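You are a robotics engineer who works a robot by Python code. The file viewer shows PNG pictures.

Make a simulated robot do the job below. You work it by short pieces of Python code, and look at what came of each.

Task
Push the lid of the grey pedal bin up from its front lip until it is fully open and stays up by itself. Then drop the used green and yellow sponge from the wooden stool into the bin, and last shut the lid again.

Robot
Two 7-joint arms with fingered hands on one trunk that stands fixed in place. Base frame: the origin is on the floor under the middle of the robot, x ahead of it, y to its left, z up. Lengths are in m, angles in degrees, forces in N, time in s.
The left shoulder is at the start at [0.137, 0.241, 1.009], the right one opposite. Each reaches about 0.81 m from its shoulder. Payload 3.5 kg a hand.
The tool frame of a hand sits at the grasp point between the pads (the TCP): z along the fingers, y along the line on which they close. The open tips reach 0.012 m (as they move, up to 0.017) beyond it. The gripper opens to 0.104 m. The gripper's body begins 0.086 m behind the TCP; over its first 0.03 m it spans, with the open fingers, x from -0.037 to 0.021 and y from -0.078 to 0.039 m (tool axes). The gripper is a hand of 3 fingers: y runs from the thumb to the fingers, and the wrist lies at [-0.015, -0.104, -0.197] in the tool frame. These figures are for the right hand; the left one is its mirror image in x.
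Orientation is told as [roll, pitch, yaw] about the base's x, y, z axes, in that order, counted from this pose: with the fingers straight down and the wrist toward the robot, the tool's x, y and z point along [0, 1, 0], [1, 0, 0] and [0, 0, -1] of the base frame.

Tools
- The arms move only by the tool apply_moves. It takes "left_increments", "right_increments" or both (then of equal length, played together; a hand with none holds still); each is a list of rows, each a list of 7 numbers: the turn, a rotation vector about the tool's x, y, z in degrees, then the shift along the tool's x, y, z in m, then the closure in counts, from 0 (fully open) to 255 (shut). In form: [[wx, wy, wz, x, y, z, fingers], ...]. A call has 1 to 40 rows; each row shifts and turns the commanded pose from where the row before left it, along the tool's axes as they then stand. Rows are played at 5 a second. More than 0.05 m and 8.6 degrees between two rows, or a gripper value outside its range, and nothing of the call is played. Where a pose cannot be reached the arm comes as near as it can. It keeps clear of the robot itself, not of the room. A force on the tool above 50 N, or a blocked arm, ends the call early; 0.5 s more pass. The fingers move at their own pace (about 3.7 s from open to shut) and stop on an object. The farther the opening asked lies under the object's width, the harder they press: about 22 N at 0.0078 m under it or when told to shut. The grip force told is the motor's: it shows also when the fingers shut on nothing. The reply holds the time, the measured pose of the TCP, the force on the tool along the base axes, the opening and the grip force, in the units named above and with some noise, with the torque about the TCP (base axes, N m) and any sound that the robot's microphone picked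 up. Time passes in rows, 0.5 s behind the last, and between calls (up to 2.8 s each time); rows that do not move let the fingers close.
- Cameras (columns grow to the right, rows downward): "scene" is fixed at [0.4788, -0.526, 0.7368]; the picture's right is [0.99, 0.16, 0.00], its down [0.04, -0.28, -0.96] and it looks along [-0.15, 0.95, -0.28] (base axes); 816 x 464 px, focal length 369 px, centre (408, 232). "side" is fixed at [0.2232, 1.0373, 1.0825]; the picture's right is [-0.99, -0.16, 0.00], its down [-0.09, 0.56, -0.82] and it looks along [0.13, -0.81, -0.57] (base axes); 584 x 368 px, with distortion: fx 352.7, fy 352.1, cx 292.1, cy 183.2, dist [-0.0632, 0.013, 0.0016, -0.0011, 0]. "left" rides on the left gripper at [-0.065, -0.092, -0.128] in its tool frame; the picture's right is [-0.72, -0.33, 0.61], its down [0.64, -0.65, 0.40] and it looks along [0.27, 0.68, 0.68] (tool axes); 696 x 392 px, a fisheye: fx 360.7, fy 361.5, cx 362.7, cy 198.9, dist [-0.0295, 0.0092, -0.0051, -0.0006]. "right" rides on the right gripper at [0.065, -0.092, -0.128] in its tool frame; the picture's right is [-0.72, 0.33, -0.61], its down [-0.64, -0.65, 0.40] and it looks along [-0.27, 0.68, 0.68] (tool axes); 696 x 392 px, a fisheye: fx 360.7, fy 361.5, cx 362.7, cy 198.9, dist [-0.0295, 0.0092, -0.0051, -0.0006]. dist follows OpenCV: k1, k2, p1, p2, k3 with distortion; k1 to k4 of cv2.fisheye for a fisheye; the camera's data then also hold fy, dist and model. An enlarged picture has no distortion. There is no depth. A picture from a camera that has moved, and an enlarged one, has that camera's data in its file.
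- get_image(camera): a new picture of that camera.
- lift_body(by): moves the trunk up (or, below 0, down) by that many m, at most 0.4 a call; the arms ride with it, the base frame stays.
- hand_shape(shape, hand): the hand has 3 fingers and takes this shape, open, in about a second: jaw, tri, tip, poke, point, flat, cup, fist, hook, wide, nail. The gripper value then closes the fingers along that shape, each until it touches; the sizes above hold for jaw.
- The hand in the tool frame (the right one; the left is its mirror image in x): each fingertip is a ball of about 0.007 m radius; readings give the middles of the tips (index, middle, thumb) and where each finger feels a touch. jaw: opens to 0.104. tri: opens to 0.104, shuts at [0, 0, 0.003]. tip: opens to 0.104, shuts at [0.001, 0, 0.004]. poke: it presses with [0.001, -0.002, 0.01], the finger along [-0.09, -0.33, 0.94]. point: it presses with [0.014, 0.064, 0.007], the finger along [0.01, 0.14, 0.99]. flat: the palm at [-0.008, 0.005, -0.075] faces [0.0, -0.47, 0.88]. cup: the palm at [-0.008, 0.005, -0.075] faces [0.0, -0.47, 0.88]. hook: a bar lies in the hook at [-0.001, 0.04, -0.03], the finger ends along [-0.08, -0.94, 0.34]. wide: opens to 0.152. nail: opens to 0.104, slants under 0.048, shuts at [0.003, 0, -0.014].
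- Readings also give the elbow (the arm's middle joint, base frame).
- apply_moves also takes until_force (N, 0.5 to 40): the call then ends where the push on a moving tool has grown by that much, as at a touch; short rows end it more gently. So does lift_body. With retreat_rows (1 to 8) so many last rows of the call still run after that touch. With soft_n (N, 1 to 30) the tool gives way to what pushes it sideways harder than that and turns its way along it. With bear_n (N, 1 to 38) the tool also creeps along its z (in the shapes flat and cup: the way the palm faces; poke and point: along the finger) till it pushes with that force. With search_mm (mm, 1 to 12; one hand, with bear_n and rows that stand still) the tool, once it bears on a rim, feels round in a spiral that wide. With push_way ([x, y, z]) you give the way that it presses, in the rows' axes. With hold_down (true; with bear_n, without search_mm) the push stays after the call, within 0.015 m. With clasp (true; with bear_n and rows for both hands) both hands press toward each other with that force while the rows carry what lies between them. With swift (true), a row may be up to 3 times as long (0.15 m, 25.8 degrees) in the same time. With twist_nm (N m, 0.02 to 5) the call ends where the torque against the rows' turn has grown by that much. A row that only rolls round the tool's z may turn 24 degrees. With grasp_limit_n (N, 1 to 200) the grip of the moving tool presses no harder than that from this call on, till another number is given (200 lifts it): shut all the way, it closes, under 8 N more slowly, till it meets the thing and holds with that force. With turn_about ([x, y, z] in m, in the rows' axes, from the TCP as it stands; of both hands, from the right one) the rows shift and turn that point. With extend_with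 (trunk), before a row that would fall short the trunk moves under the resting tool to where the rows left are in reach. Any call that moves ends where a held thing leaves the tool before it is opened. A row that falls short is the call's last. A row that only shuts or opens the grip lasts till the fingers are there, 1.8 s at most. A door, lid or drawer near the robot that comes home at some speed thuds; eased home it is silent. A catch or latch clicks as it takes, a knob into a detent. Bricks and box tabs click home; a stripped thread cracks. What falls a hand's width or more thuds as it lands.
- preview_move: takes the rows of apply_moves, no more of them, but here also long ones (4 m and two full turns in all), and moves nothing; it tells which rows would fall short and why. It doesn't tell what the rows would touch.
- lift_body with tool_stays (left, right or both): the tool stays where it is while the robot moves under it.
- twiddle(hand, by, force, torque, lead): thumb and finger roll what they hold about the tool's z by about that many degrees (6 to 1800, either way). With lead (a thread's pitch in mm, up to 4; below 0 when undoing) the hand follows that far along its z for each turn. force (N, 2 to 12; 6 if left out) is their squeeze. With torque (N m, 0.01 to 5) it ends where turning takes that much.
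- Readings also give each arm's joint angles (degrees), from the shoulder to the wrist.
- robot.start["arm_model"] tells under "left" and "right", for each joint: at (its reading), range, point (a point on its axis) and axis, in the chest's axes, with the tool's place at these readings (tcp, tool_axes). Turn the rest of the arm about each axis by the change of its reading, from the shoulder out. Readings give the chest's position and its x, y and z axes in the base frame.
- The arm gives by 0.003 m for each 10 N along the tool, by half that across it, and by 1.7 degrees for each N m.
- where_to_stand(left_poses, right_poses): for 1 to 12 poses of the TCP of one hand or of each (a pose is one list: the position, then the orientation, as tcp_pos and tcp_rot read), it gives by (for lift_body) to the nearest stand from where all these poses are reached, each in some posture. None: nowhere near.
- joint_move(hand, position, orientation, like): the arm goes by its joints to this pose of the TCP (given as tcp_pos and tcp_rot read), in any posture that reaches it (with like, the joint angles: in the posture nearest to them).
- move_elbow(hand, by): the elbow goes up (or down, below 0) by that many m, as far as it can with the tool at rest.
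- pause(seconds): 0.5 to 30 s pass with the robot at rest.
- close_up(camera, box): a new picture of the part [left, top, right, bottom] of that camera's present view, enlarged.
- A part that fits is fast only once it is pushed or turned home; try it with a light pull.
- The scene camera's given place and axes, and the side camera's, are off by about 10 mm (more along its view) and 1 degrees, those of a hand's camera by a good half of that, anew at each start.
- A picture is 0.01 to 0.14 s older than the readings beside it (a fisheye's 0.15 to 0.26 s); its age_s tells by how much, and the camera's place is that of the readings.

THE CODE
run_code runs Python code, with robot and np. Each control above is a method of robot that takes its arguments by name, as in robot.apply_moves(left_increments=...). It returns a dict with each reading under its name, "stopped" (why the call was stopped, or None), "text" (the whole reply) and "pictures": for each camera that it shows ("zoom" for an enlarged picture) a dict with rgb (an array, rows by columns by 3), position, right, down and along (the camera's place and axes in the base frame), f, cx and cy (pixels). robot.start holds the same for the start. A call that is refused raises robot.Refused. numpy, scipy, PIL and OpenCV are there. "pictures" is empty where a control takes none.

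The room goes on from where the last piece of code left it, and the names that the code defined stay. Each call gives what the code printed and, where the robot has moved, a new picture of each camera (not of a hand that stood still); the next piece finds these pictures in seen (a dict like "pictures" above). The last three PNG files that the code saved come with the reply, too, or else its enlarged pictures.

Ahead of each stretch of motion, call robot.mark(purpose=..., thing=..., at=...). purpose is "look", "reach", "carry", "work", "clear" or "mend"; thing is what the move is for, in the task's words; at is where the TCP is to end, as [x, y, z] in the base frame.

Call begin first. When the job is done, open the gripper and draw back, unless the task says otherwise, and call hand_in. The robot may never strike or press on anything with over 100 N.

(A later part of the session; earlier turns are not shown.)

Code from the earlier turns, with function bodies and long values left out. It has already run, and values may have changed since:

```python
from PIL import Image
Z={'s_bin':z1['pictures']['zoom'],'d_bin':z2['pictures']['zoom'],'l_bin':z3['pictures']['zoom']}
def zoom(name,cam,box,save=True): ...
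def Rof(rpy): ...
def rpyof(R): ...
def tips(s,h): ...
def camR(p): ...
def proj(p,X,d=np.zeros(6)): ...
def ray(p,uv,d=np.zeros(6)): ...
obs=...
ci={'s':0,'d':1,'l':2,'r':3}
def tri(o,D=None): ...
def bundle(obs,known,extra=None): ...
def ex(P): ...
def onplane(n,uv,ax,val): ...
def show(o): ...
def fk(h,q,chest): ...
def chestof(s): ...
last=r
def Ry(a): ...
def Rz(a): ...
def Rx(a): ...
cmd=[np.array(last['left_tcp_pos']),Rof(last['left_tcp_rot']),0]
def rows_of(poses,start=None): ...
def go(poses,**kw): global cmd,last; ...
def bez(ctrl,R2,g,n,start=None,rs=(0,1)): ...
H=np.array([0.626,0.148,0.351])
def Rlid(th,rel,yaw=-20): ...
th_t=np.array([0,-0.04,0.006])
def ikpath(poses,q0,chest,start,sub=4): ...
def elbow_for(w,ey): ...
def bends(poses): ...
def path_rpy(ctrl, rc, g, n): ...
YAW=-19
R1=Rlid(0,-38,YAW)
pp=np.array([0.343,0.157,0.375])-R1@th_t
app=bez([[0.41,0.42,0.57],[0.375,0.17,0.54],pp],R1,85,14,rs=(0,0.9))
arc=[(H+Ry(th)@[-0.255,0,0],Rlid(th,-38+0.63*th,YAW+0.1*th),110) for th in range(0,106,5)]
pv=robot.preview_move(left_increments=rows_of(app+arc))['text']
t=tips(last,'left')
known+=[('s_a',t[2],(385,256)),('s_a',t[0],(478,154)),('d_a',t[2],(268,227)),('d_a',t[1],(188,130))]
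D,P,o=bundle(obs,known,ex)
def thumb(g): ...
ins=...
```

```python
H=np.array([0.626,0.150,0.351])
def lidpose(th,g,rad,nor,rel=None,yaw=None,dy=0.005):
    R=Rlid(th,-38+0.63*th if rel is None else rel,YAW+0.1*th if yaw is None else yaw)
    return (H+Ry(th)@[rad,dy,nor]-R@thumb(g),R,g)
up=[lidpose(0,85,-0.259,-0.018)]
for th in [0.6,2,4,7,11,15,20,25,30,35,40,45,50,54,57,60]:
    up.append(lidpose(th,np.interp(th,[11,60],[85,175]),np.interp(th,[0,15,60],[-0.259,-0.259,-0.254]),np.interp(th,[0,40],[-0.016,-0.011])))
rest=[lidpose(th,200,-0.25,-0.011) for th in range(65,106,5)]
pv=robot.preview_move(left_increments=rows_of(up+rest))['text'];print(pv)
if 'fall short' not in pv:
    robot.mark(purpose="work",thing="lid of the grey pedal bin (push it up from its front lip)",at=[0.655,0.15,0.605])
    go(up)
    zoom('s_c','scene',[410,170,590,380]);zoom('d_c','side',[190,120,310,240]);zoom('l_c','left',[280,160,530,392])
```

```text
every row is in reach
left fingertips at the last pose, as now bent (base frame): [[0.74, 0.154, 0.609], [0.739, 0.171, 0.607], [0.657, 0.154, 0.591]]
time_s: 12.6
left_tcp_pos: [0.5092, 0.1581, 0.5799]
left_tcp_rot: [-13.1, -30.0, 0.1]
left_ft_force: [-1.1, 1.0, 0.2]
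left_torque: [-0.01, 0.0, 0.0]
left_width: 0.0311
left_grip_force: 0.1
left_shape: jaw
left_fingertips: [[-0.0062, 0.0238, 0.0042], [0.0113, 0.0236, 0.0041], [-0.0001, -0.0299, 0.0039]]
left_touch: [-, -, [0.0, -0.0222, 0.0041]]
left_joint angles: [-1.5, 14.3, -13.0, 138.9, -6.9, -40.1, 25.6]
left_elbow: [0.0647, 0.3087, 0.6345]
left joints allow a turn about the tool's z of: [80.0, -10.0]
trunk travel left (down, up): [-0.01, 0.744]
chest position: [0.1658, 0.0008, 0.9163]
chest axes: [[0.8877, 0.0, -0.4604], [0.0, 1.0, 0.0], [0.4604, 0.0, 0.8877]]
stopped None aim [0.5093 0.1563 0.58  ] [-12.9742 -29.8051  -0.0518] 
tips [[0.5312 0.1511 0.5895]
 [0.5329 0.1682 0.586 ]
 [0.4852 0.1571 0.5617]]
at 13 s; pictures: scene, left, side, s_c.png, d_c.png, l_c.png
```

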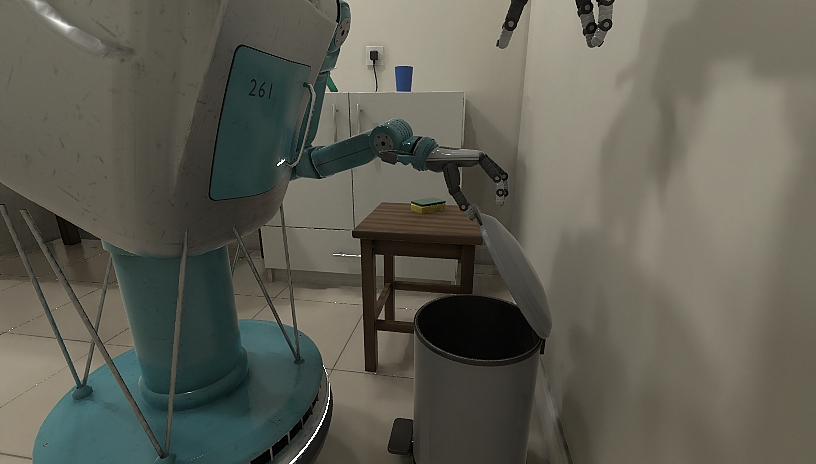

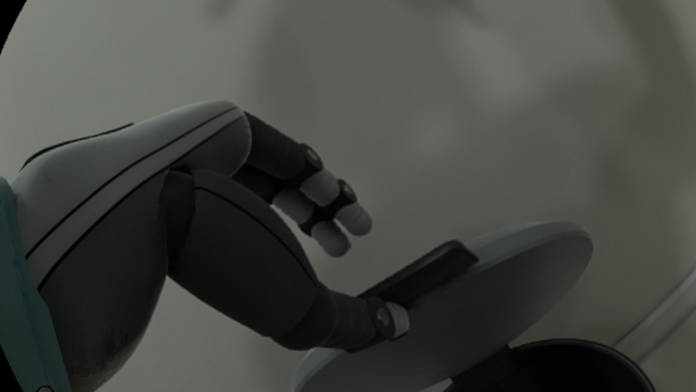

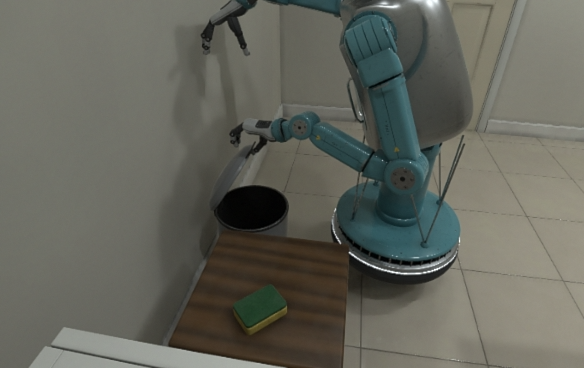

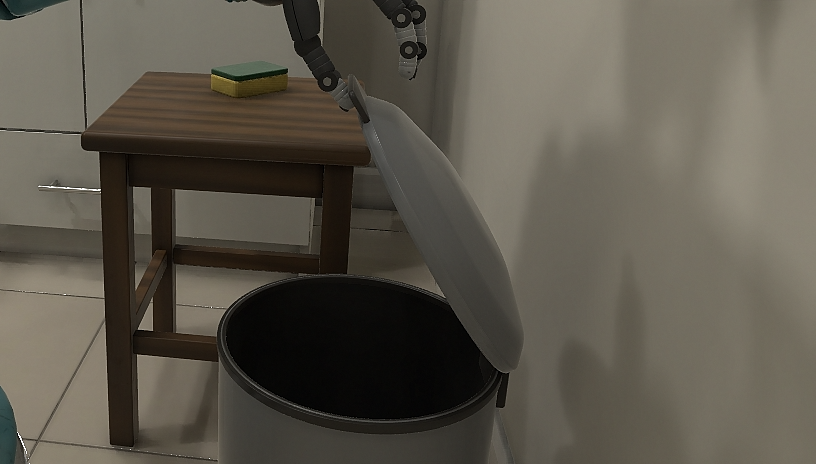

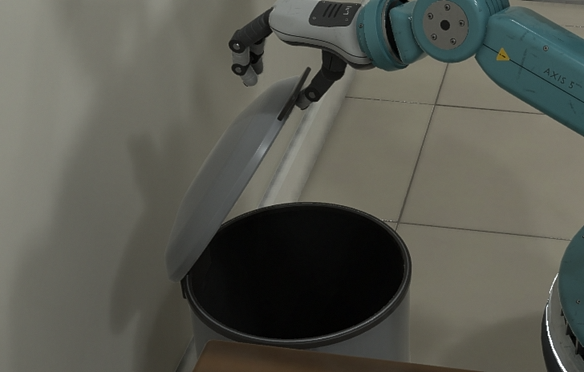

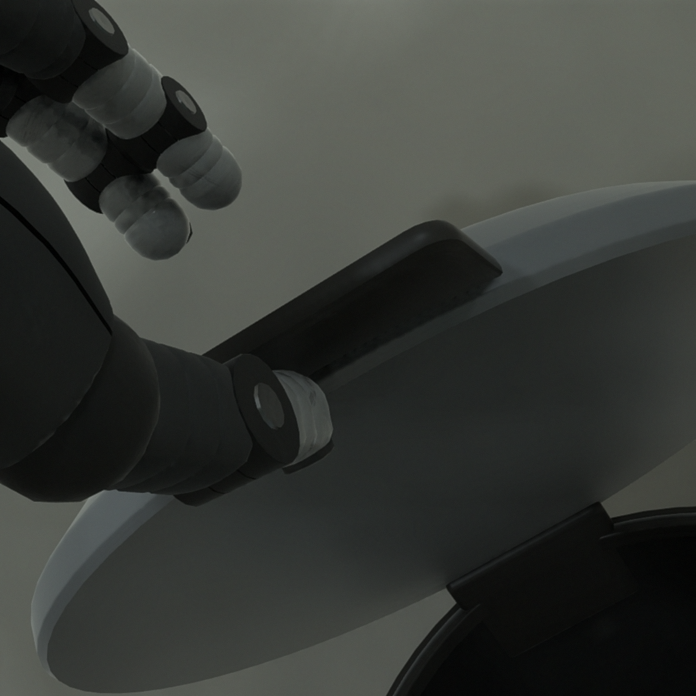

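```python
zoom('s_d','scene',[455,180,520,240]);zoom('d_d','side',[225,125,275,170]);zoom('s_e','scene',[490,290,570,370])
for n in ('s_d','d_d','l_c'):
    print(n,[proj(Z[n],H+Ry(60)@(P[k]-H),D[ci[n[0]]]) for k in ('lip-','lip+','root-','root+')],proj(Z[n],tips(last,'left'),D[ci[n[0]]]))
print(proj(Z['s_e'],[[0.626,0.118,0.351],[0.62,0.118,0.351],[0.626,0.118,0.341]],D[0]))
```

```text
s_d [array([338.8833, 230.3588]), array([333.7005, 161.5485]), array([398.029 , 327.5755]), array([386.9789, 242.9771])] [[498.6634 167.2459]
 [499.7854 166.2784]
 [288.4723 269.1333]]
d_d [array([319.0406, 122.019 ]), array([269.8427, 210.9087]), array([289.3135, 161.6702]), array([232.0218, 264.6362])] [[197.5138 136.9895]
 [180.0638 167.528 ]
 [320.9877 222.0689]]
l_c [array([426.147 , 192.9879]), array([ 95.493 , 393.6754]), array([474.3457, 234.5439]), array([143.6783, 433.6656])] [[220.4392 182.9102]
 [163.4532 233.8566]
 [298.8461 424.8616]]
[[484.0591 257.4906]
 [464.3807 255.7049]
 [480.4823 284.8447]]
at 13 s; pictures: s_d.png, d_d.png, s_e.png
```

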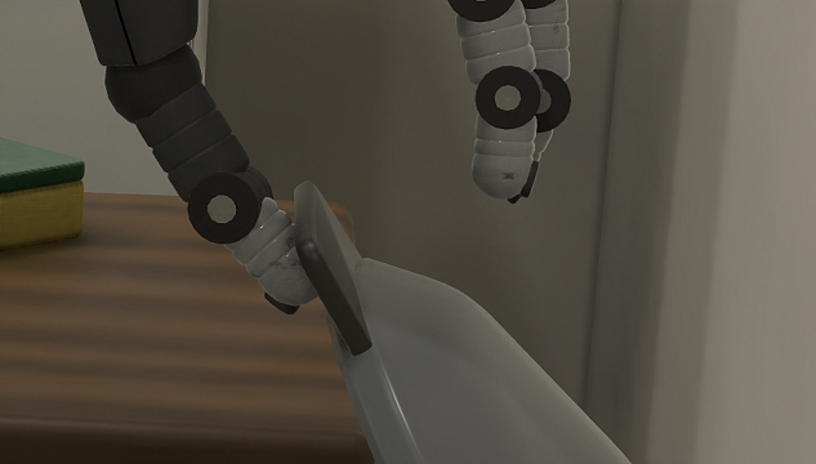

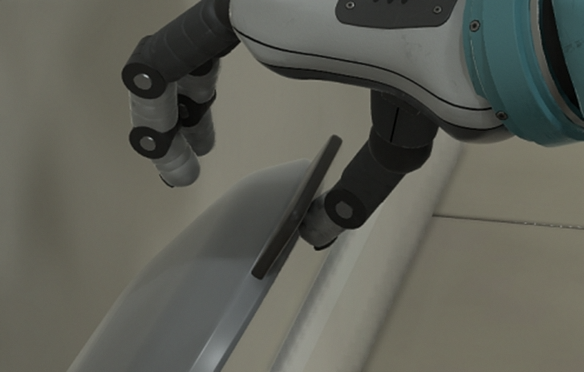

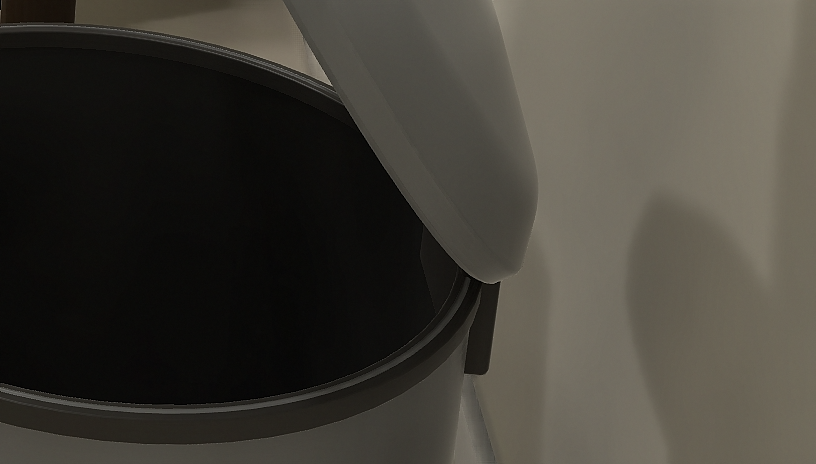

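```python
for o in ([('s_d',(313,235)),('d_d',(332,133))],[('s_d',(311,178)),('d_d',(286,216))],[('s_d',(372,344)),('l_c',(500,262))]):
    show(o);X=tri(o,D)-H;print('  r',np.hypot(X[0],X[2]),'ang',np.degrees(np.arctan2(X[2],-X[0])))
print(onplane('s_d',(313,235),1,0.116),onplane('s_d',(372,344),1,0.112),onplane('s_d',(311,178),1,0.184))
# wall: corner line in scene picture and skirting
for y in (1.2,1.3,1.35,1.4): print(y,onplane('s_d',(690,200),1,y),onplane('s_wall',(352,84),1,y))
print(onplane('s_wall',(348,117),2,0),onplane('l_bin',(430,180),2,0),onplane('r_bin',(560,104),2,0),onplane('d_bin',(285,75),2,0))
for z in (.07,.08,.09,.1): print('skirting top',z,onplane('l_bin',(365,165),2,z)[0],onplane('d_bin',(228,82),2,z)[0],onplane('r_bin',(580,98),2,z)[0],onplane('s_wall',(448,400),2,z)[0])
```

```text
[0.4894 0.121  0.5789] [array([-0.6,  0.3]), array([-0.3, -0.2])]
  r 0.26573387054906433 ang 59.059916258703815
[0.49   0.1827 0.5783] [array([ 1. , -0.3]), array([0.7, 0.2])]
  r 0.2648418184627277 ang 59.10005624966921
[0.5034 0.1124 0.5567] [array([-0.7,  1. ]), array([-1. , -1.1])]
  r 0.23943045535113722 ang 59.207585031276935
[0.4894 0.116  0.5802] [0.5036 0.112  0.557 ] [0.4898 0.184  0.5779]
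1.2 [0.7343 1.2    0.3474] [0.6813 1.2    0.1408]
1.3 [0.7495 1.3    0.3248] [0.6934 1.3    0.1062]
1.35 [0.7572 1.35   0.3136] [0.6995 1.35   0.0889]
1.4 [0.7648 1.4    0.3023] [0.7056 1.4    0.0715]
[0.6919 1.3101 0.    ] [ 0.6855 -0.2377  0.    ] [ 0.6896 -0.0141  0.    ] [ 0.6848 -0.4707  0.    ]
skirting top 0.07 0.7123485170368679 0.7131316419156799 0.7067943832336797 0.7131943344963574
skirting top 0.08 0.7062401591484871 0.708319113371575 0.704213187164303 0.7095745211663231
skirting top 0.09 0.7001318012601065 0.7035065848274702 0.7016319910949264 0.7059547078362888
skirting top 0.1 0.6940234433717258 0.6986940562833653 0.6990507950255497 0.7023348945062545
at 13 s; pictures: none, as the robot has not moved
```

```python
def top(th):
    return lidpose(th,np.interp(th,[60,80],[175,212]),np.interp(th,[60,85,100],[-0.254,-0.246,-0.242]),-0.011,rel=th-60-np.interp(th,[60,85,100],[0.2,4,3]))
a=[top(t) for t in (63,67,71,75,78,80)];b=[top(t) for t in range(81,92)]
pv=robot.preview_move(left_increments=rows_of(a+b+[top(95),top(100)]))['text'];print(pv)
if 'fall short' not in pv:
    r=go(a)
    if not r['stopped'] and abs(r['left_ft_force'][0])<2: go(b,until_force=2)
    zoom('s_f','scene',[520,150,620,240]);zoom('d_f','side',[180,105,260,175]);zoom('l_f','left',[280,160,530,392])
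```

```text
every row is in reach
left fingertips at the last pose, as now bent (base frame): [[0.694, 0.154, 0.61], [0.692, 0.171, 0.607], [0.646, 0.155, 0.585]]
time_s: 14.4
left_tcp_pos: [0.5848, 0.1588, 0.6044]
left_tcp_rot: [-12.2, -26.6, 3.5]
left_ft_force: [-1.5, -1.6, 4.0]
left_torque: [0.04, -0.06, 0.0]
left_width: 0.0155
left_grip_force: 4.8
left_shape: jaw
left_fingertips: [[-0.0067, 0.0109, 0.0025], [0.011, 0.0125, 0.0017], [-0.0016, -0.0043, -0.0014]]
left_touch: [[-0.0062, 0.0059, 0.0009], [0.0113, 0.0055, 0.001], [-0.002, 0.001, 0.0001]]
left_joint angles: [19.3, 12.8, -15.7, 132.7, -5.9, -58.2, 28.7]
left_elbow: [0.1707, 0.2997, 0.6085]
left joints allow a turn about the tool's z of: [230.0, -20.0]
trunk travel left (down, up): [-0.01, 0.744]
chest position: [0.1654, 0.0007, 0.9167]
chest axes: [[0.888, 0.0001, -0.4598], [0.0, 1.0, 0.0002], [0.4598, -0.0002, 0.888]]
stopped None aim [0.5859 0.1572 0.6029] [-12.1127 -26.4257   3.5226] 
tips [[0.5954 0.1524 0.6084]
 [0.5971 0.17   0.6064]
 [0.5803 0.1573 0.604 ]]
time_s: 15.2
left_tcp_pos: [0.5948, 0.1566, 0.6031]
left_tcp_rot: [-12.1, -25.9, 4.1]
left_ft_force: [0.4, 0.3, -0.4]
left_torque: [-0.05, 0.0, -0.01]
left_width: 0.0166
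left_grip_force: 0.1
left_shape: jaw
left_fingertips: [[-0.0064, 0.0145, 0.0049], [0.0106, 0.0163, 0.0039], [0.0002, -0.0188, 0.0035]]
left_joint angles: [21.4, 11.9, -15.9, 130.9, -5.9, -59.5, 28.5]
left_elbow: [0.1782, 0.2948, 0.6084]
left joints allow a turn about the tool's z of: [230.0, -20.0]
trunk travel left (down, up): [-0.01, 0.744]
chest position: [0.1657, 0.0008, 0.9166]
chest axes: [[0.8879, 0.0, -0.4601], [0.0, 1.0, 0.0], [0.4601, 0.0, 0.8879]]
stopped in row 3 (left hand): the held thing left the tool; the commanded pose is now the measured one
stopped stopped in row 3 (left hand): the held thing left the tool; the commanded pose is now the measured one aim [0.633  0.1575 0.6054] [-11.0227 -25.9625   5.0487] 
tips [[0.6098 0.1504 0.6063]
 [0.6114 0.1674 0.6048]
 [0.5795 0.155  0.5918]]
at 15 s; pictures: scene, left, side, s_f.png, d_f.png, l_f.png
```

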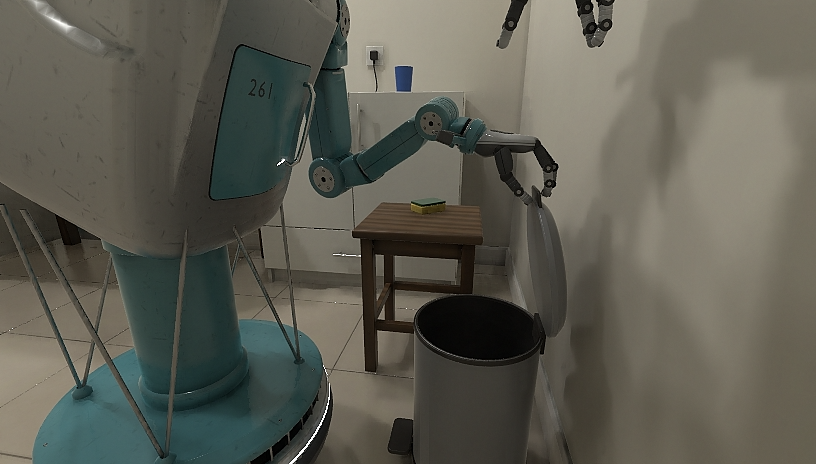

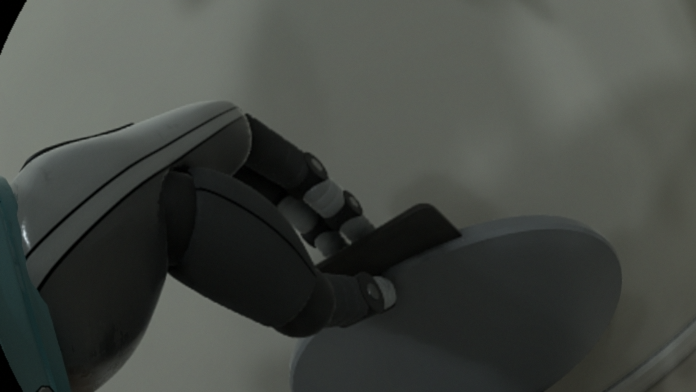

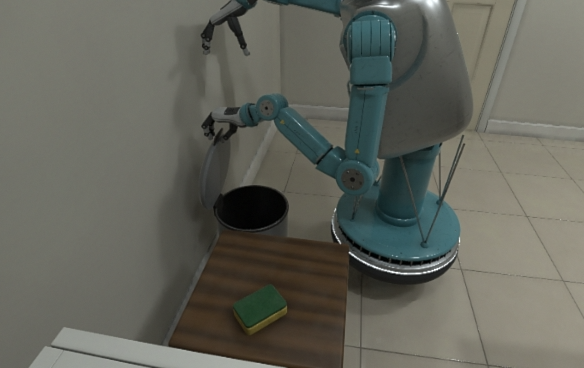

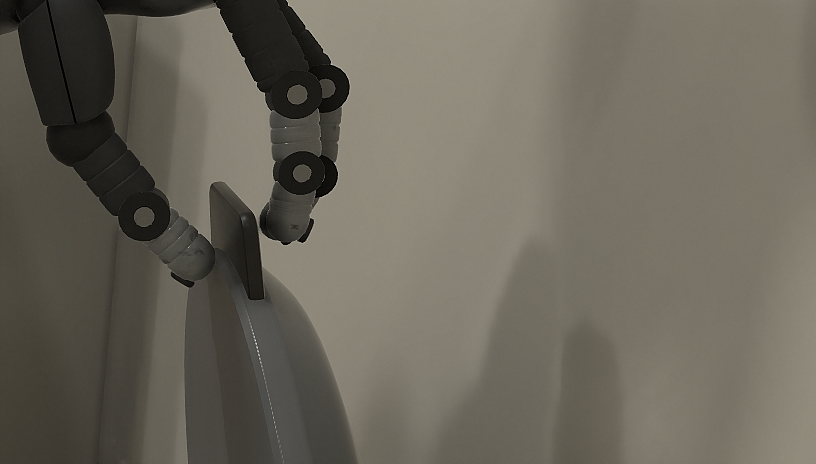

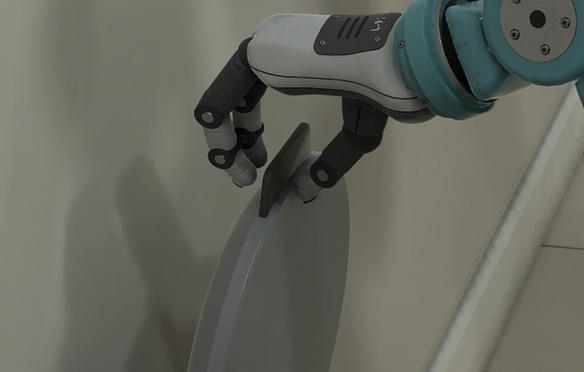

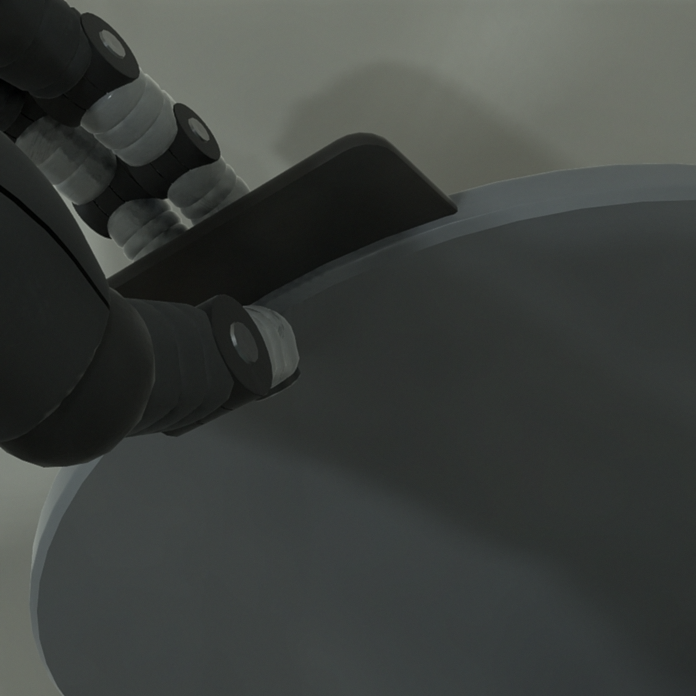

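```python
b=[top(t) for t in range(83,94)]
go(b,until_force=2)
zoom('s_g','scene',[535,155,635,245]);zoom('d_g','side',[170,105,250,175]);zoom('l_g','left',[280,160,530,392])
```

```text
time_s: 17.8
left_tcp_pos: [0.6419, 0.1587, 0.606]
left_tcp_rot: [-10.9, -25.8, 5.1]
left_ft_force: [0.1, 0.4, -0.3]
left_torque: [-0.02, 0.03, -0.01]
left_width: 0.0162
left_grip_force: 0.1
left_shape: jaw
left_fingertips: [[-0.0064, 0.0145, 0.0049], [0.0106, 0.0163, 0.0039], [-0.0007, -0.0172, 0.0026]]
left_joint angles: [31.2, 12.8, -18.2, 122.4, -6.4, -61.0, 32.0]
left_elbow: [0.2294, 0.3007, 0.6159]
left joints allow a turn about the tool's z of: [210.0, -30.0]
trunk travel left (down, up): [-0.01, 0.744]
chest position: [0.1657, 0.0008, 0.9164]
chest axes: [[0.8878, 0.0, -0.4603], [0.0, 1.0, 0.0], [0.4603, 0.0, 0.8878]]
stopped None aim [0.6415 0.1575 0.605 ] [-10.7975 -26.0835   5.3058] 
tips [[0.6571 0.1528 0.6091]
 [0.6582 0.1699 0.6078]
 [0.6276 0.1562 0.5963]]
at 18 s; pictures: scene, left, side, s_g.png, d_g.png, l_g.png
```

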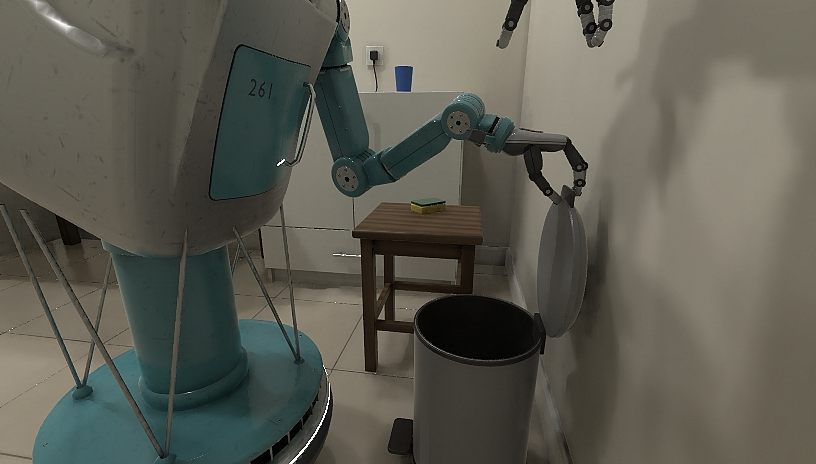

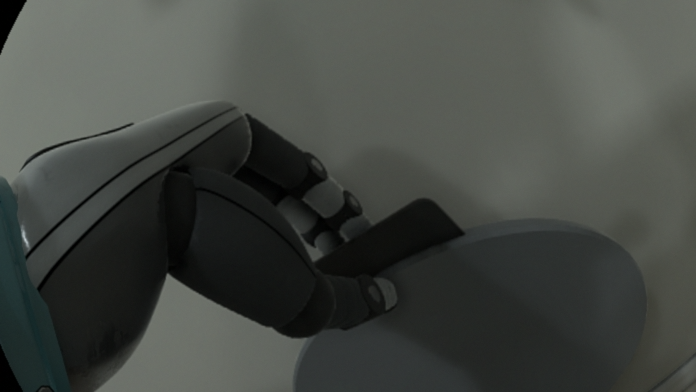

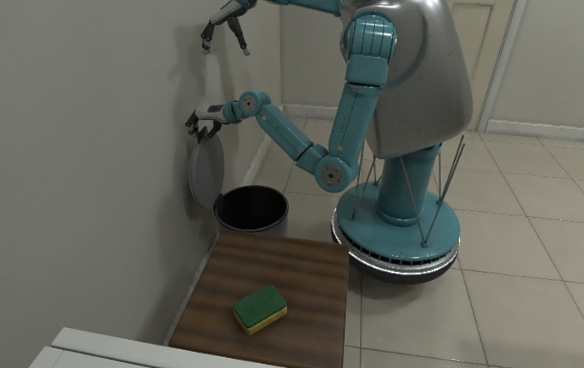

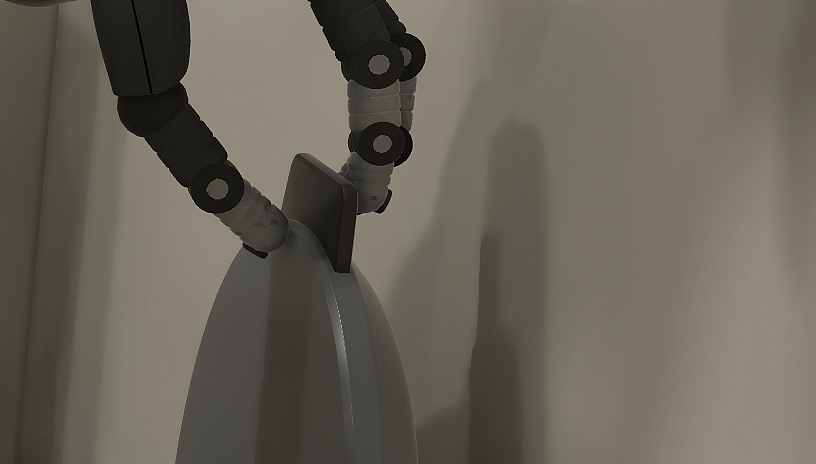

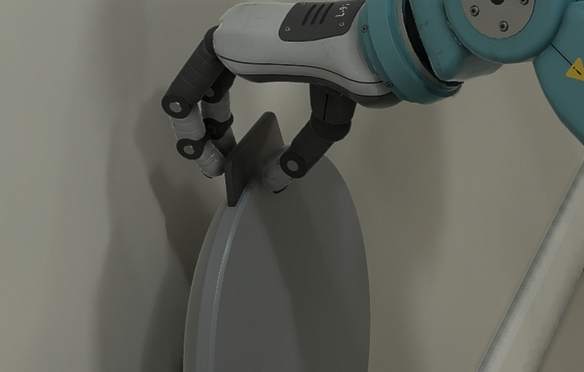

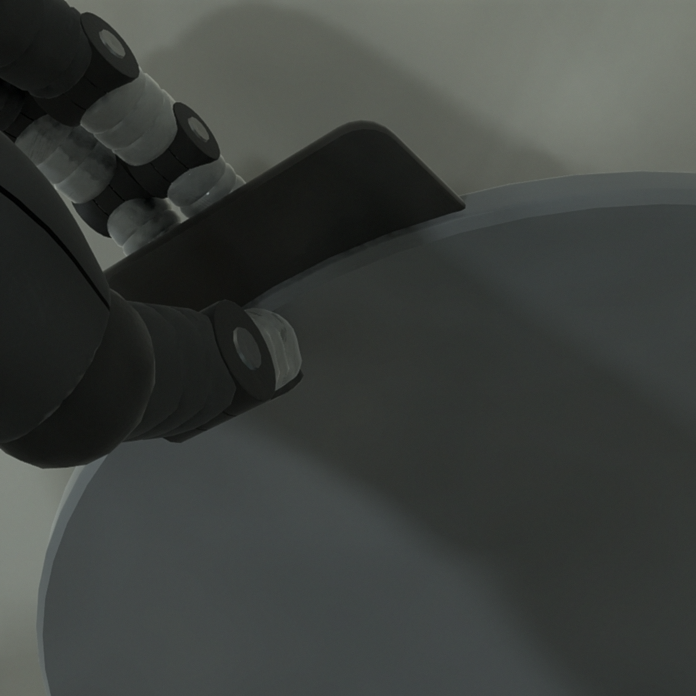

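```python
def lidang(n,uv,y=0.116):
    X=onplane(n,uv,1,y)-H;return np.hypot(X[0],X[2]),np.degrees(np.arctan2(X[2],-X[0]))-0.45
print(lidang('s_f',(257,211)),lidang('s_g',(358,183)))
b=[lidpose(t,212,np.interp(t,[93,98],[-0.2439,-0.2405]),-0.011,rel=np.interp(t,[93,98],[29.5,38])) for t in np.arange(93.6,98.01,0.55)]
go(b,until_force=1.5)
zoom('s_h','scene',[545,155,645,245]);zoom('d_h','side',[165,105,245,175]);zoom('l_h','left',[280,160,530,392])
```

```text
(np.float64(0.2686675596300016), np.float64(82.43836269636809)) (np.float64(0.26995630421111455), np.float64(93.78803027424921))
time_s: 19.6
left_tcp_pos: [0.6521, 0.1579, 0.6045]
left_tcp_rot: [-10.7, -27.7, 6.0]
left_ft_force: [-1.2, 1.2, -0.5]
left_torque: [-0.03, 0.02, 0.0]
left_width: 0.0179
left_grip_force: 0.1
left_shape: jaw
left_fingertips: [[-0.0064, 0.0145, 0.0049], [0.0106, 0.0163, 0.0039], [-0.0004, -0.0188, 0.0031]]
left_touch: [-, -, [-0.0002, -0.0118, 0.0074]]
left_joint angles: [31.4, 11.6, -18.3, 120.0, -9.1, -57.8, 32.6]
left_elbow: [0.2321, 0.2937, 0.6086]
left joints allow a turn about the tool's z of: [210.0, -30.0]
trunk travel left (down, up): [-0.01, 0.744]
chest position: [0.1655, 0.0008, 0.9168]
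chest axes: [[0.8881, 0.0, -0.4597], [0.0, 1.0, 0.0], [0.4597, 0.0, 0.8881]]
stopped in row 6 (left hand): the force on the tool changed by as much as was asked; the commanded pose now lies on the row's line, as far along as the tool got
stopped stopped in row 6 (left hand): the force on the tool changed by as much as was asked; the commanded pose now lies on the row's line, as far along as the tool got aim [0.6616 0.1577 0.6014] [-10.4791 -29.4825   6.4926] 
tips [[0.6673 0.1523 0.608 ]
 [0.6681 0.1693 0.6069]
 [0.637  0.1553 0.5931]]
at 20 s; pictures: scene, left, side, s_h.png, d_h.png, l_h.png
```

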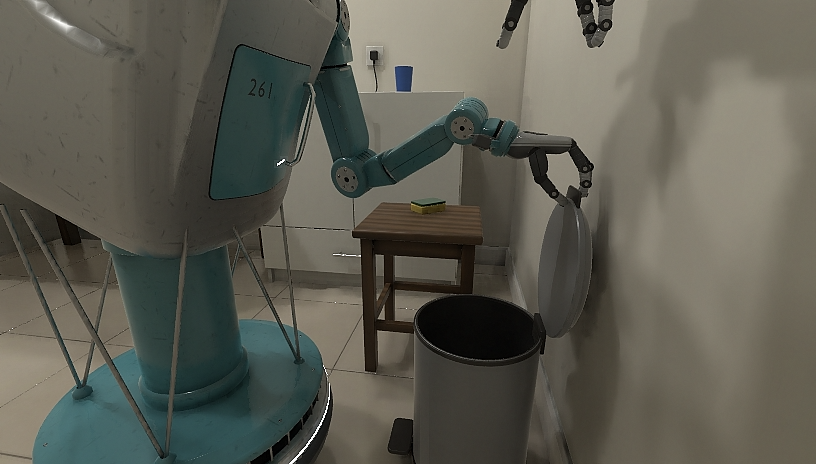

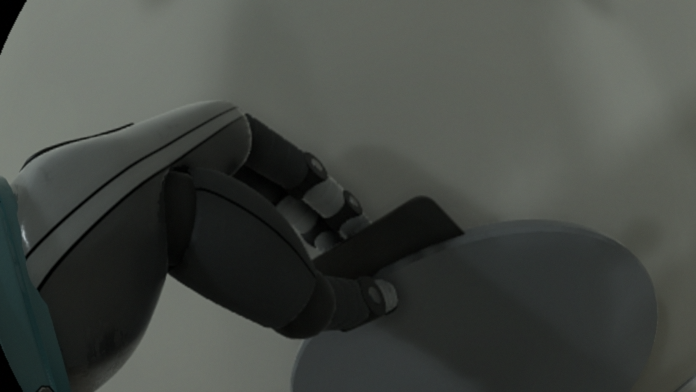

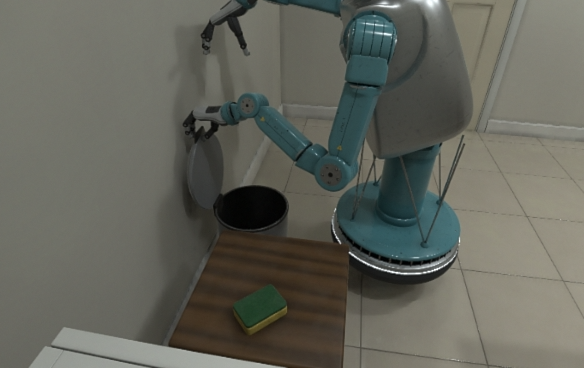

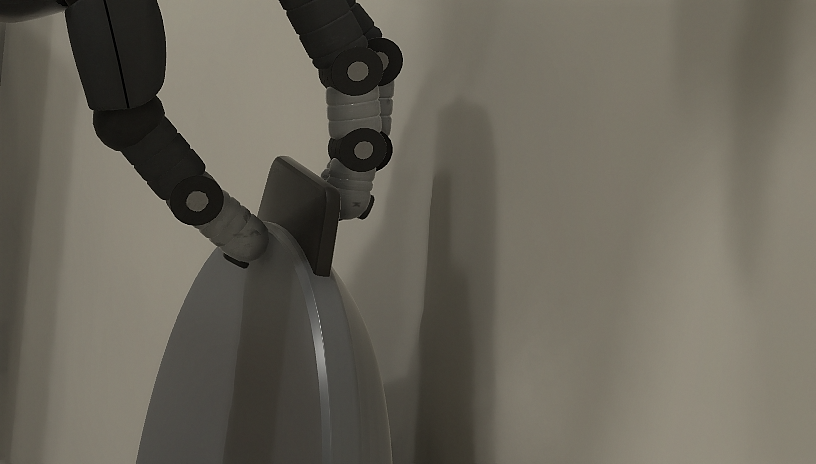

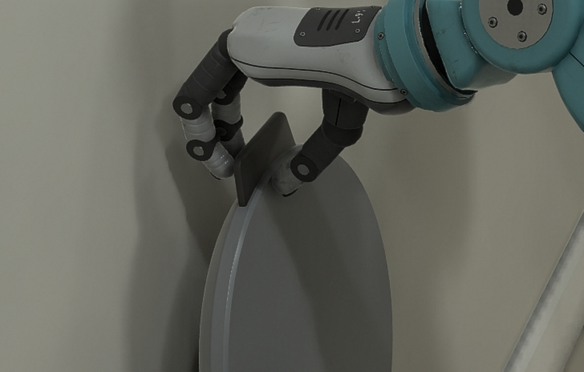

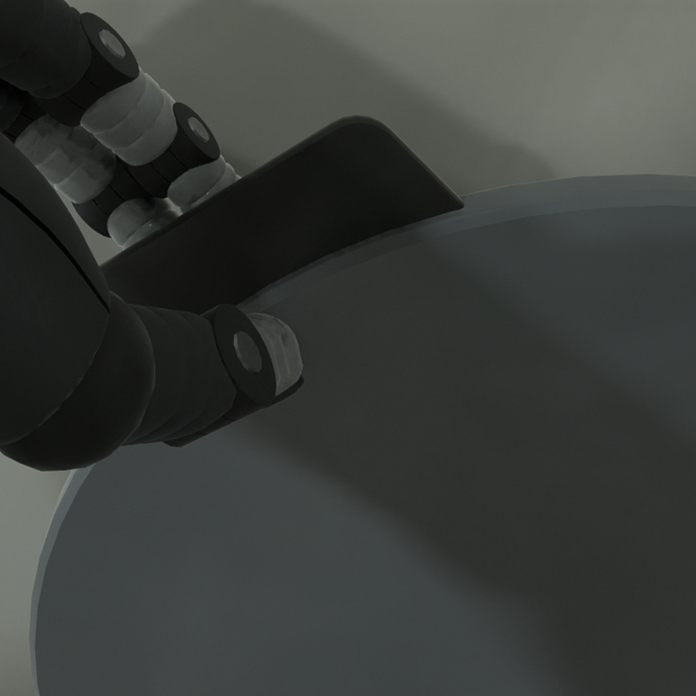

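```python
print(lidang('s_h',(341,187)))
p0,Rt,_=cmd;Ptop=p0.copy();Rtop=Rt.copy()
off=[(p0+[-0.003,0,0.003],Rt,205),(p0+[-0.002,0,0.014],Rt,200),(p0+[-0.002,0.001,0.029],Rt,195)]
SP=np.mean([P['sp%d'%i] for i in range(4)],0);print(SP)
Rs=Rof([0,0,-46])
mv=bez([p0+[-0.01,0.01,0.07],[SP[0]+0.02,SP[1]-0.04,0.66],[SP[0],SP[1],0.53]],Rs,30,18,start=off[-1],rs=(0.05,0.95))
mv=[(p,R,max(30,195-14*i)) for i,(p,R,g) in enumerate(mv)]
for p,R,g in mv[:6]: print(p,g,'wrist',p+R@[.015,-.104,-.197])
nxt=bez([[SP[0],SP[1],0.468]],Rs,30,3,start=mv[-1])
pv=robot.preview_move(left_increments=rows_of(off+mv+nxt))['text'];print(pv)
print(np.linalg.norm(np.array(rows_of(off+mv))[:,3:6],axis=1).max())
if 'fall short' not in pv:
    robot.mark(purpose="reach",thing="used green and yellow sponge",at=[float(SP[0]),float(SP[1]),0.468])
    go(off+mv)
    zoom('s_i','scene',[545,155,645,245]);zoom('d_i','side',[200,240,330,345]);zoom('s_j','scene',[380,160,480,230])
```

```text
(np.float64(0.2700310651646355), np.float64(95.98978139551124))
[0.3563 0.6209 0.4811]
[0.6443 0.1672 0.6417] 195 wrist [0.4591 0.1994 0.7623]
[0.6336 0.1834 0.6471] 181 wrist [0.449  0.2165 0.7684]
[0.6194 0.205  0.6508] 167 wrist [0.4388 0.2436 0.7763]
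[0.6025 0.2311 0.653 ] 153 wrist [0.427  0.2758 0.7836]
[0.5832 0.2608 0.6538] 139 wrist [0.4141 0.3122 0.7902]
[0.5622 0.2933 0.6533] 125 wrist [0.4006 0.3514 0.7959]
every row is in reach
left fingertips at the last pose, as now bent (base frame): [[0.362, 0.607, 0.463], [0.375, 0.618, 0.463], [0.344, 0.635, 0.464]]
0.043827400399561185
time_s: 24.2
left_tcp_pos: [0.3565, 0.6225, 0.5283]
left_tcp_rot: [0.4, -0.1, -46.1]
left_ft_force: [-0.7, -0.4, -0.2]
left_torque: [0.01, 0.0, 0.04]
left_width: 0.0912
left_grip_force: 0.1
left_shape: jaw
left_fingertips: [[-0.0059, 0.0535, 0.0043], [0.0114, 0.0528, 0.004], [-0.0003, -0.054, 0.0028]]
left_joint angles: [-11.0, 57.1, 44.0, 68.1, 103.7, -81.9, -94.0]
left_elbow: [0.1078, 0.5036, 0.7748]
left joints allow a turn about the tool's z of: [100.0, -310.0]
trunk travel left (down, up): [-0.01, 0.744]
chest position: [0.1656, 0.0003, 0.9169]
chest axes: [[0.8882, 0.0, -0.4594], [0.0, 1.0, 0.0], [0.4594, 0.0, 0.8882]]
stopped None aim [0.3563 0.6209 0.53  ] [  0.   0. -46.] 
tips [[0.3894 0.5799 0.5241]
 [0.4014 0.5924 0.5245]
 [0.3189 0.6612 0.5254]]
at 24 s; pictures: scene, left, side, s_i.png, d_i.png, s_j.png
```

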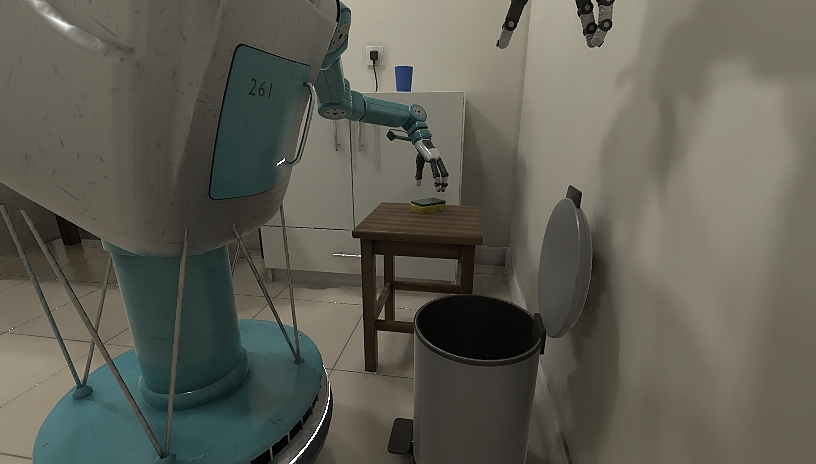

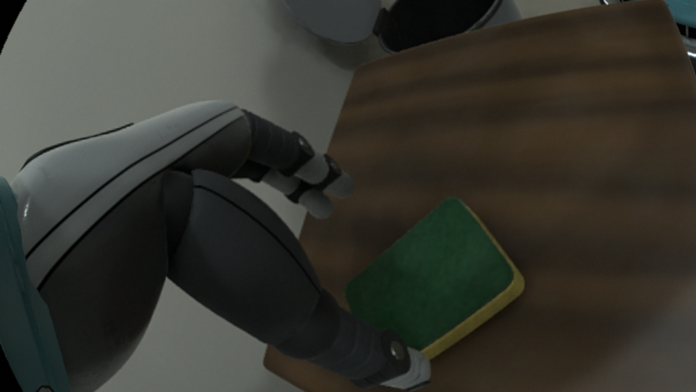

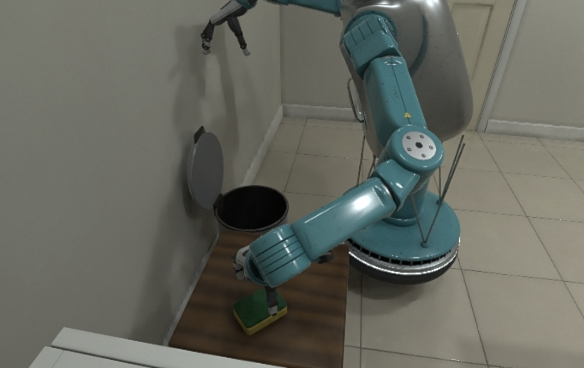

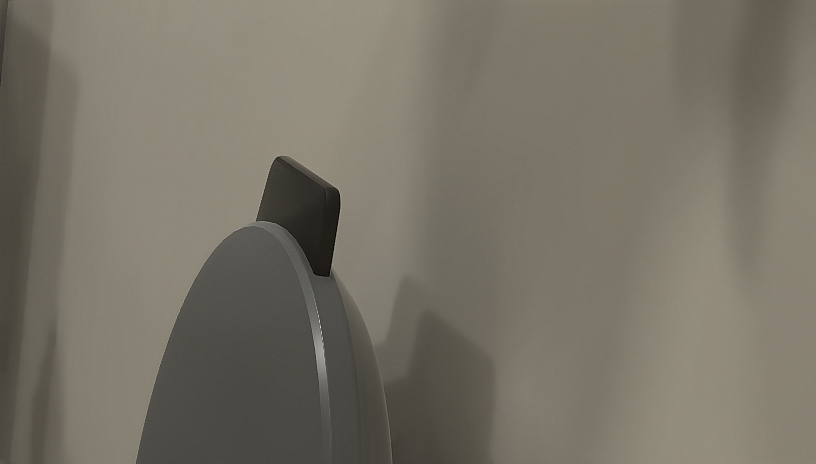

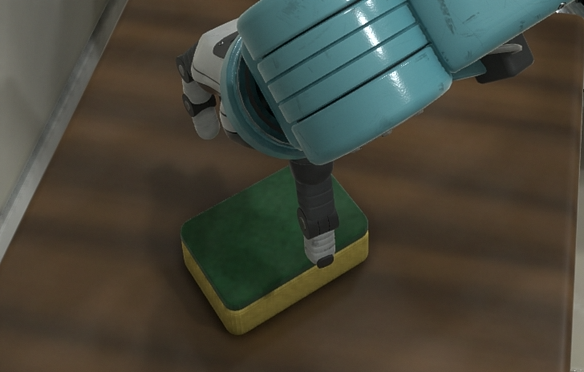

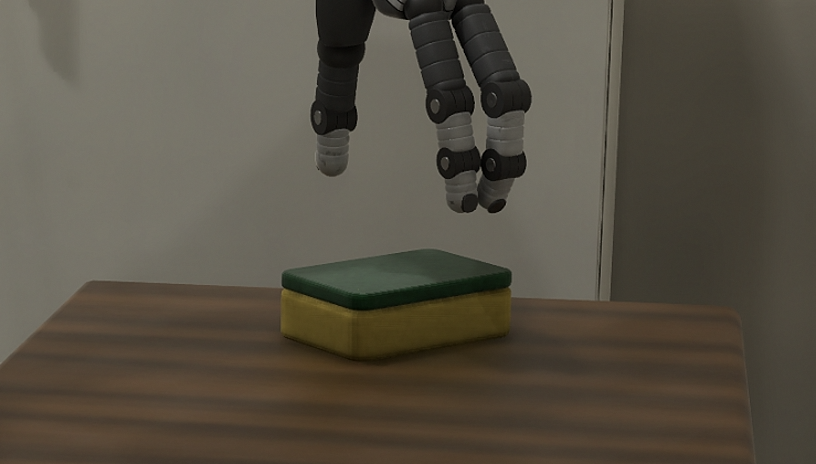

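```python
t=tips(last,'left')
show([('s_j',(332,161)),('d_i',(320,250))]);print(t[2])
show([('s_j',(494,196)),('d_i',(207,127))]);print(t[1])
import cv2
p=zoom('l_j','left',[320,170,560,392],save=False);im=p['rgb'].copy()
for k in range(4):
    u=proj(p,P['sp%d'%k],D[2]);cv2.circle(im,tuple(map(int,u)),4,(255,0,0),1)
Image.fromarray(im).save('l_j.png')
```

```text
[0.3191 0.6622 0.5254] [array([0.4, 0. ]), array([ 0.4, -0.1])]
[0.3189 0.6612 0.5254]
[0.4024 0.5916 0.5243] [array([-0.2,  0.1]), array([-0.1, -0.1])]
[0.4014 0.5924 0.5245]
at 24 s; pictures: l_j.png
```

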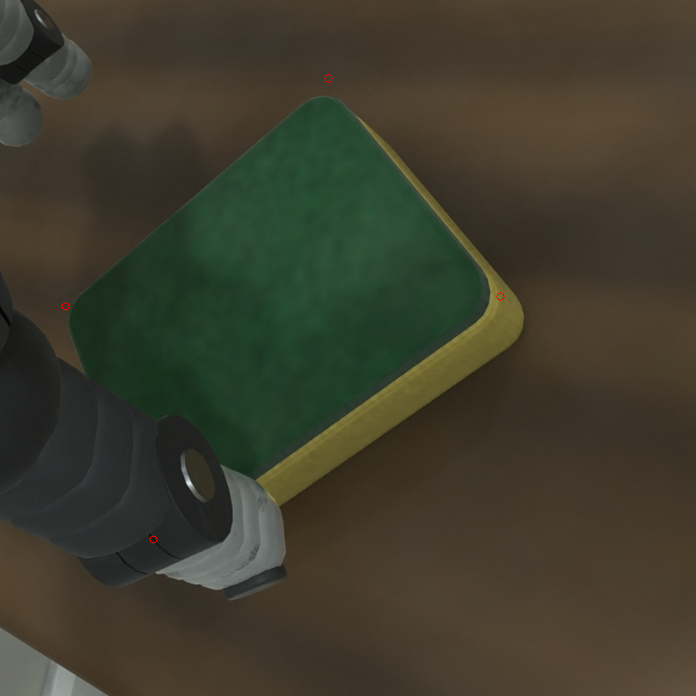

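```python
dn=bez([[SP[0],SP[1],0.469]],Rs,35,4)
dn+=[(dn[-1][0],Rs,128)]
go(dn,grasp_limit_n=10)
zoom('s_k','scene',[380,160,480,230])
```

```text
time_s: 27.3
left_tcp_pos: [0.3579, 0.6219, 0.4692]
left_tcp_rot: [0.4, 0.0, -46.1]
left_ft_force: [-0.6, 0.0, -0.2]
left_torque: [-0.01, 0.0, -0.01]
left_width: 0.0454
left_grip_force: 2.3
left_shape: jaw
left_fingertips: [[-0.0066, 0.0279, 0.0039], [0.0105, 0.0298, 0.0043], [0.0002, -0.0319, 0.0033]]
left_joint angles: [-0.8, 56.0, 31.1, 57.5, 103.3, -77.7, -102.1]
left_elbow: [0.1314, 0.497, 0.7574]
left joints allow a turn about the tool's z of: [80.0, -290.0]
trunk travel left (down, up): [-0.01, 0.744]
chest position: [0.1657, 0.0003, 0.9167]
chest axes: [[0.8881, 0.0, -0.4597], [0.0, 1.0, 0.0], [0.4597, 0.0, 0.8881]]
stopped None aim [0.3563 0.6209 0.469 ] [  0.   0. -46.] 
tips [[0.3725 0.5972 0.4653]
 [0.3862 0.6077 0.465 ]
 [0.3359 0.645  0.4659]]
at 27 s; pictures: scene, left, side, s_k.png
```

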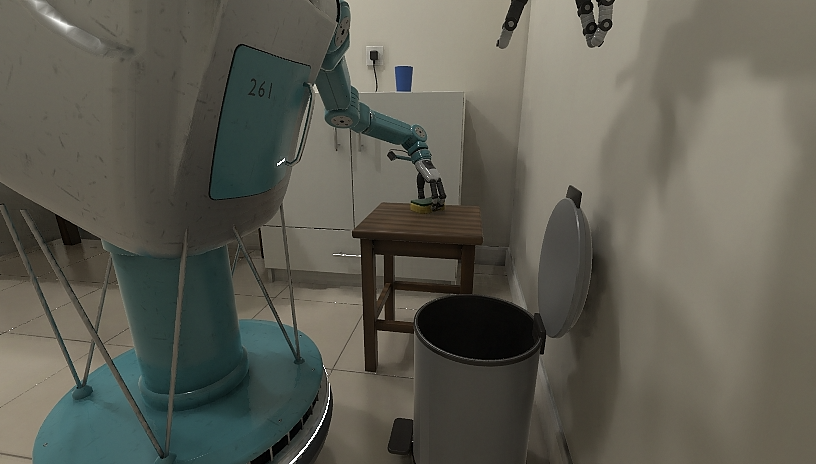

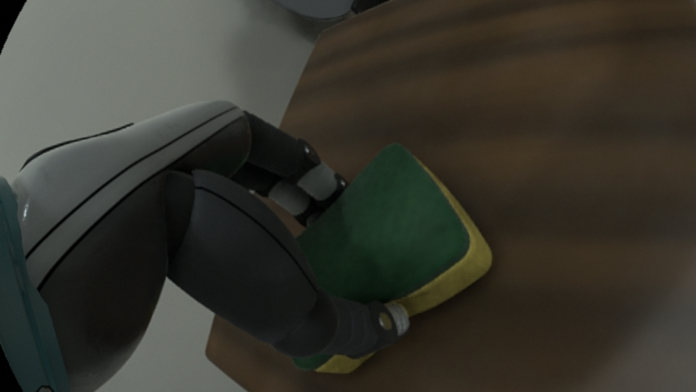

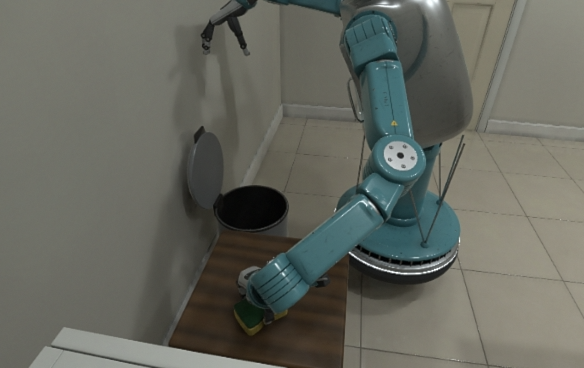

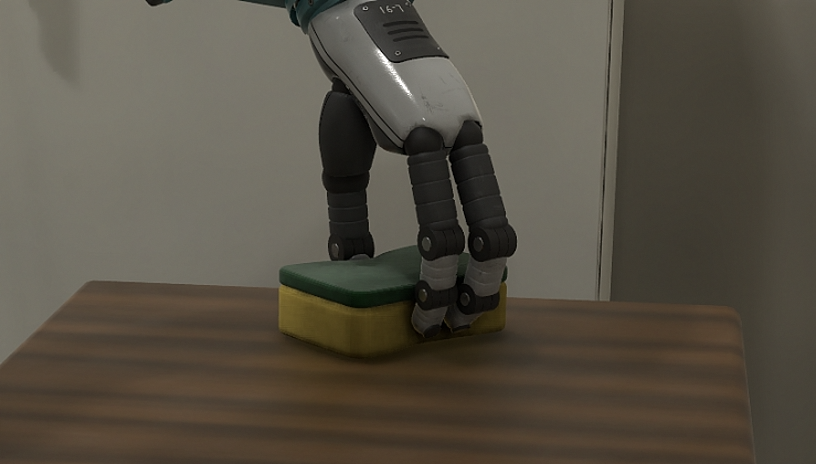

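```python
Rb=Rof([0,-8,-28]);pb=np.array([0.498,0.150,0.352])
l1=[(cmd[0]+[0,0,0.005],Rs,138),(cmd[0]+[0,0,0.018],Rs,138)]
car=bez([[SP[0],SP[1],0.60],[0.43,0.38,0.58],[0.498,0.15,0.62],pb],Rb,138,20,start=l1[-1],rs=(0.1,0.9))
for p,R,g in car: print(p)
nxt=bez([[0.50,0.15,0.55],[0.52,0.155,0.67],Ptop+[0,0,0.035]],Rtop,190,14,start=car[-1])
dnn=[lidpose(th,190,-0.25,-0.011) for th in range(95,-1,-5)]
pv=robot.preview_move(left_increments=rows_of(l1+car))['text'];print(pv)
print(robot.preview_move(left_increments=rows_of(car[1::2]+nxt[1::2]+dnn))['text'])
if 'fall short' not in pv:
    robot.mark(purpose="carry",thing="used green and yellow sponge",at=pb.tolist())
    go(l1+car)
    zoom('s_l','scene',[400,250,560,380]);zoom('d_l','side',[200,165,310,245])
```

```text
[0.3567 0.6196 0.5002]
[0.3589 0.6124 0.5181]
[0.3639 0.5959 0.5361]
[0.3715 0.571  0.5508]
[0.3809 0.5401 0.5618]
[0.3916 0.5049 0.5694]
[0.4031 0.4666 0.5742]
[0.4154 0.426  0.5761]
[0.428  0.3841 0.575 ]
[0.4408 0.3417 0.5703]
[0.4533 0.2999 0.5614]
[0.4652 0.2602 0.5473]
[0.4758 0.2246 0.5269]
[0.4845 0.1955 0.5004]
[0.4907 0.1747 0.4699]
[0.4945 0.1618 0.4386]
[0.4966 0.1547 0.4096]
[0.4976 0.1514 0.3848]
[0.4979 0.1502 0.3653]
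[0.498 0.15  0.352]
every row is in reach
left fingertips at the last pose, as now bent (base frame): [[0.521, 0.132, 0.351], [0.531, 0.146, 0.351], [0.471, 0.165, 0.343]]
every row is in reach
left fingertips at the last pose, as now bent (base frame): [[0.405, 0.141, 0.377], [0.411, 0.156, 0.378], [0.371, 0.159, 0.33]]
time_s: 32.1
left_tcp_pos: [0.4988, 0.1499, 0.3503]
left_tcp_rot: [0.3, -7.9, -28.0]
left_ft_force: [0.5, -0.1, 0.8]
left_torque: [0.0, -0.01, -0.01]
left_width: 0.0474
left_grip_force: 0.0
left_shape: jaw
left_fingertips: [[-0.0052, 0.0306, 0.0042], [0.0108, 0.031, 0.0054], [-0.0004, -0.0343, 0.0035]]
left_joint angles: [14.6, 19.0, -22.8, 96.9, 16.7, -32.8, -6.6]
left_elbow: [0.1468, 0.3257, 0.6206]
left joints allow a turn about the tool's z of: [260.0, -20.0]
trunk travel left (down, up): [-0.01, 0.744]
chest position: [0.1658, 0.0003, 0.9166]
chest axes: [[0.888, 0.0, -0.4598], [0.0, 1.0, 0.0], [0.4598, 0.0, 0.888]]
stopped None aim [0.498 0.15  0.352] [  0.  -8. -28.] 
tips [[0.5236 0.1308 0.3503]
 [0.5316 0.1447 0.3493]
 [0.469  0.1653 0.3421]]
at 32 s; pictures: scene, left, side, s_l.png, d_l.png
```

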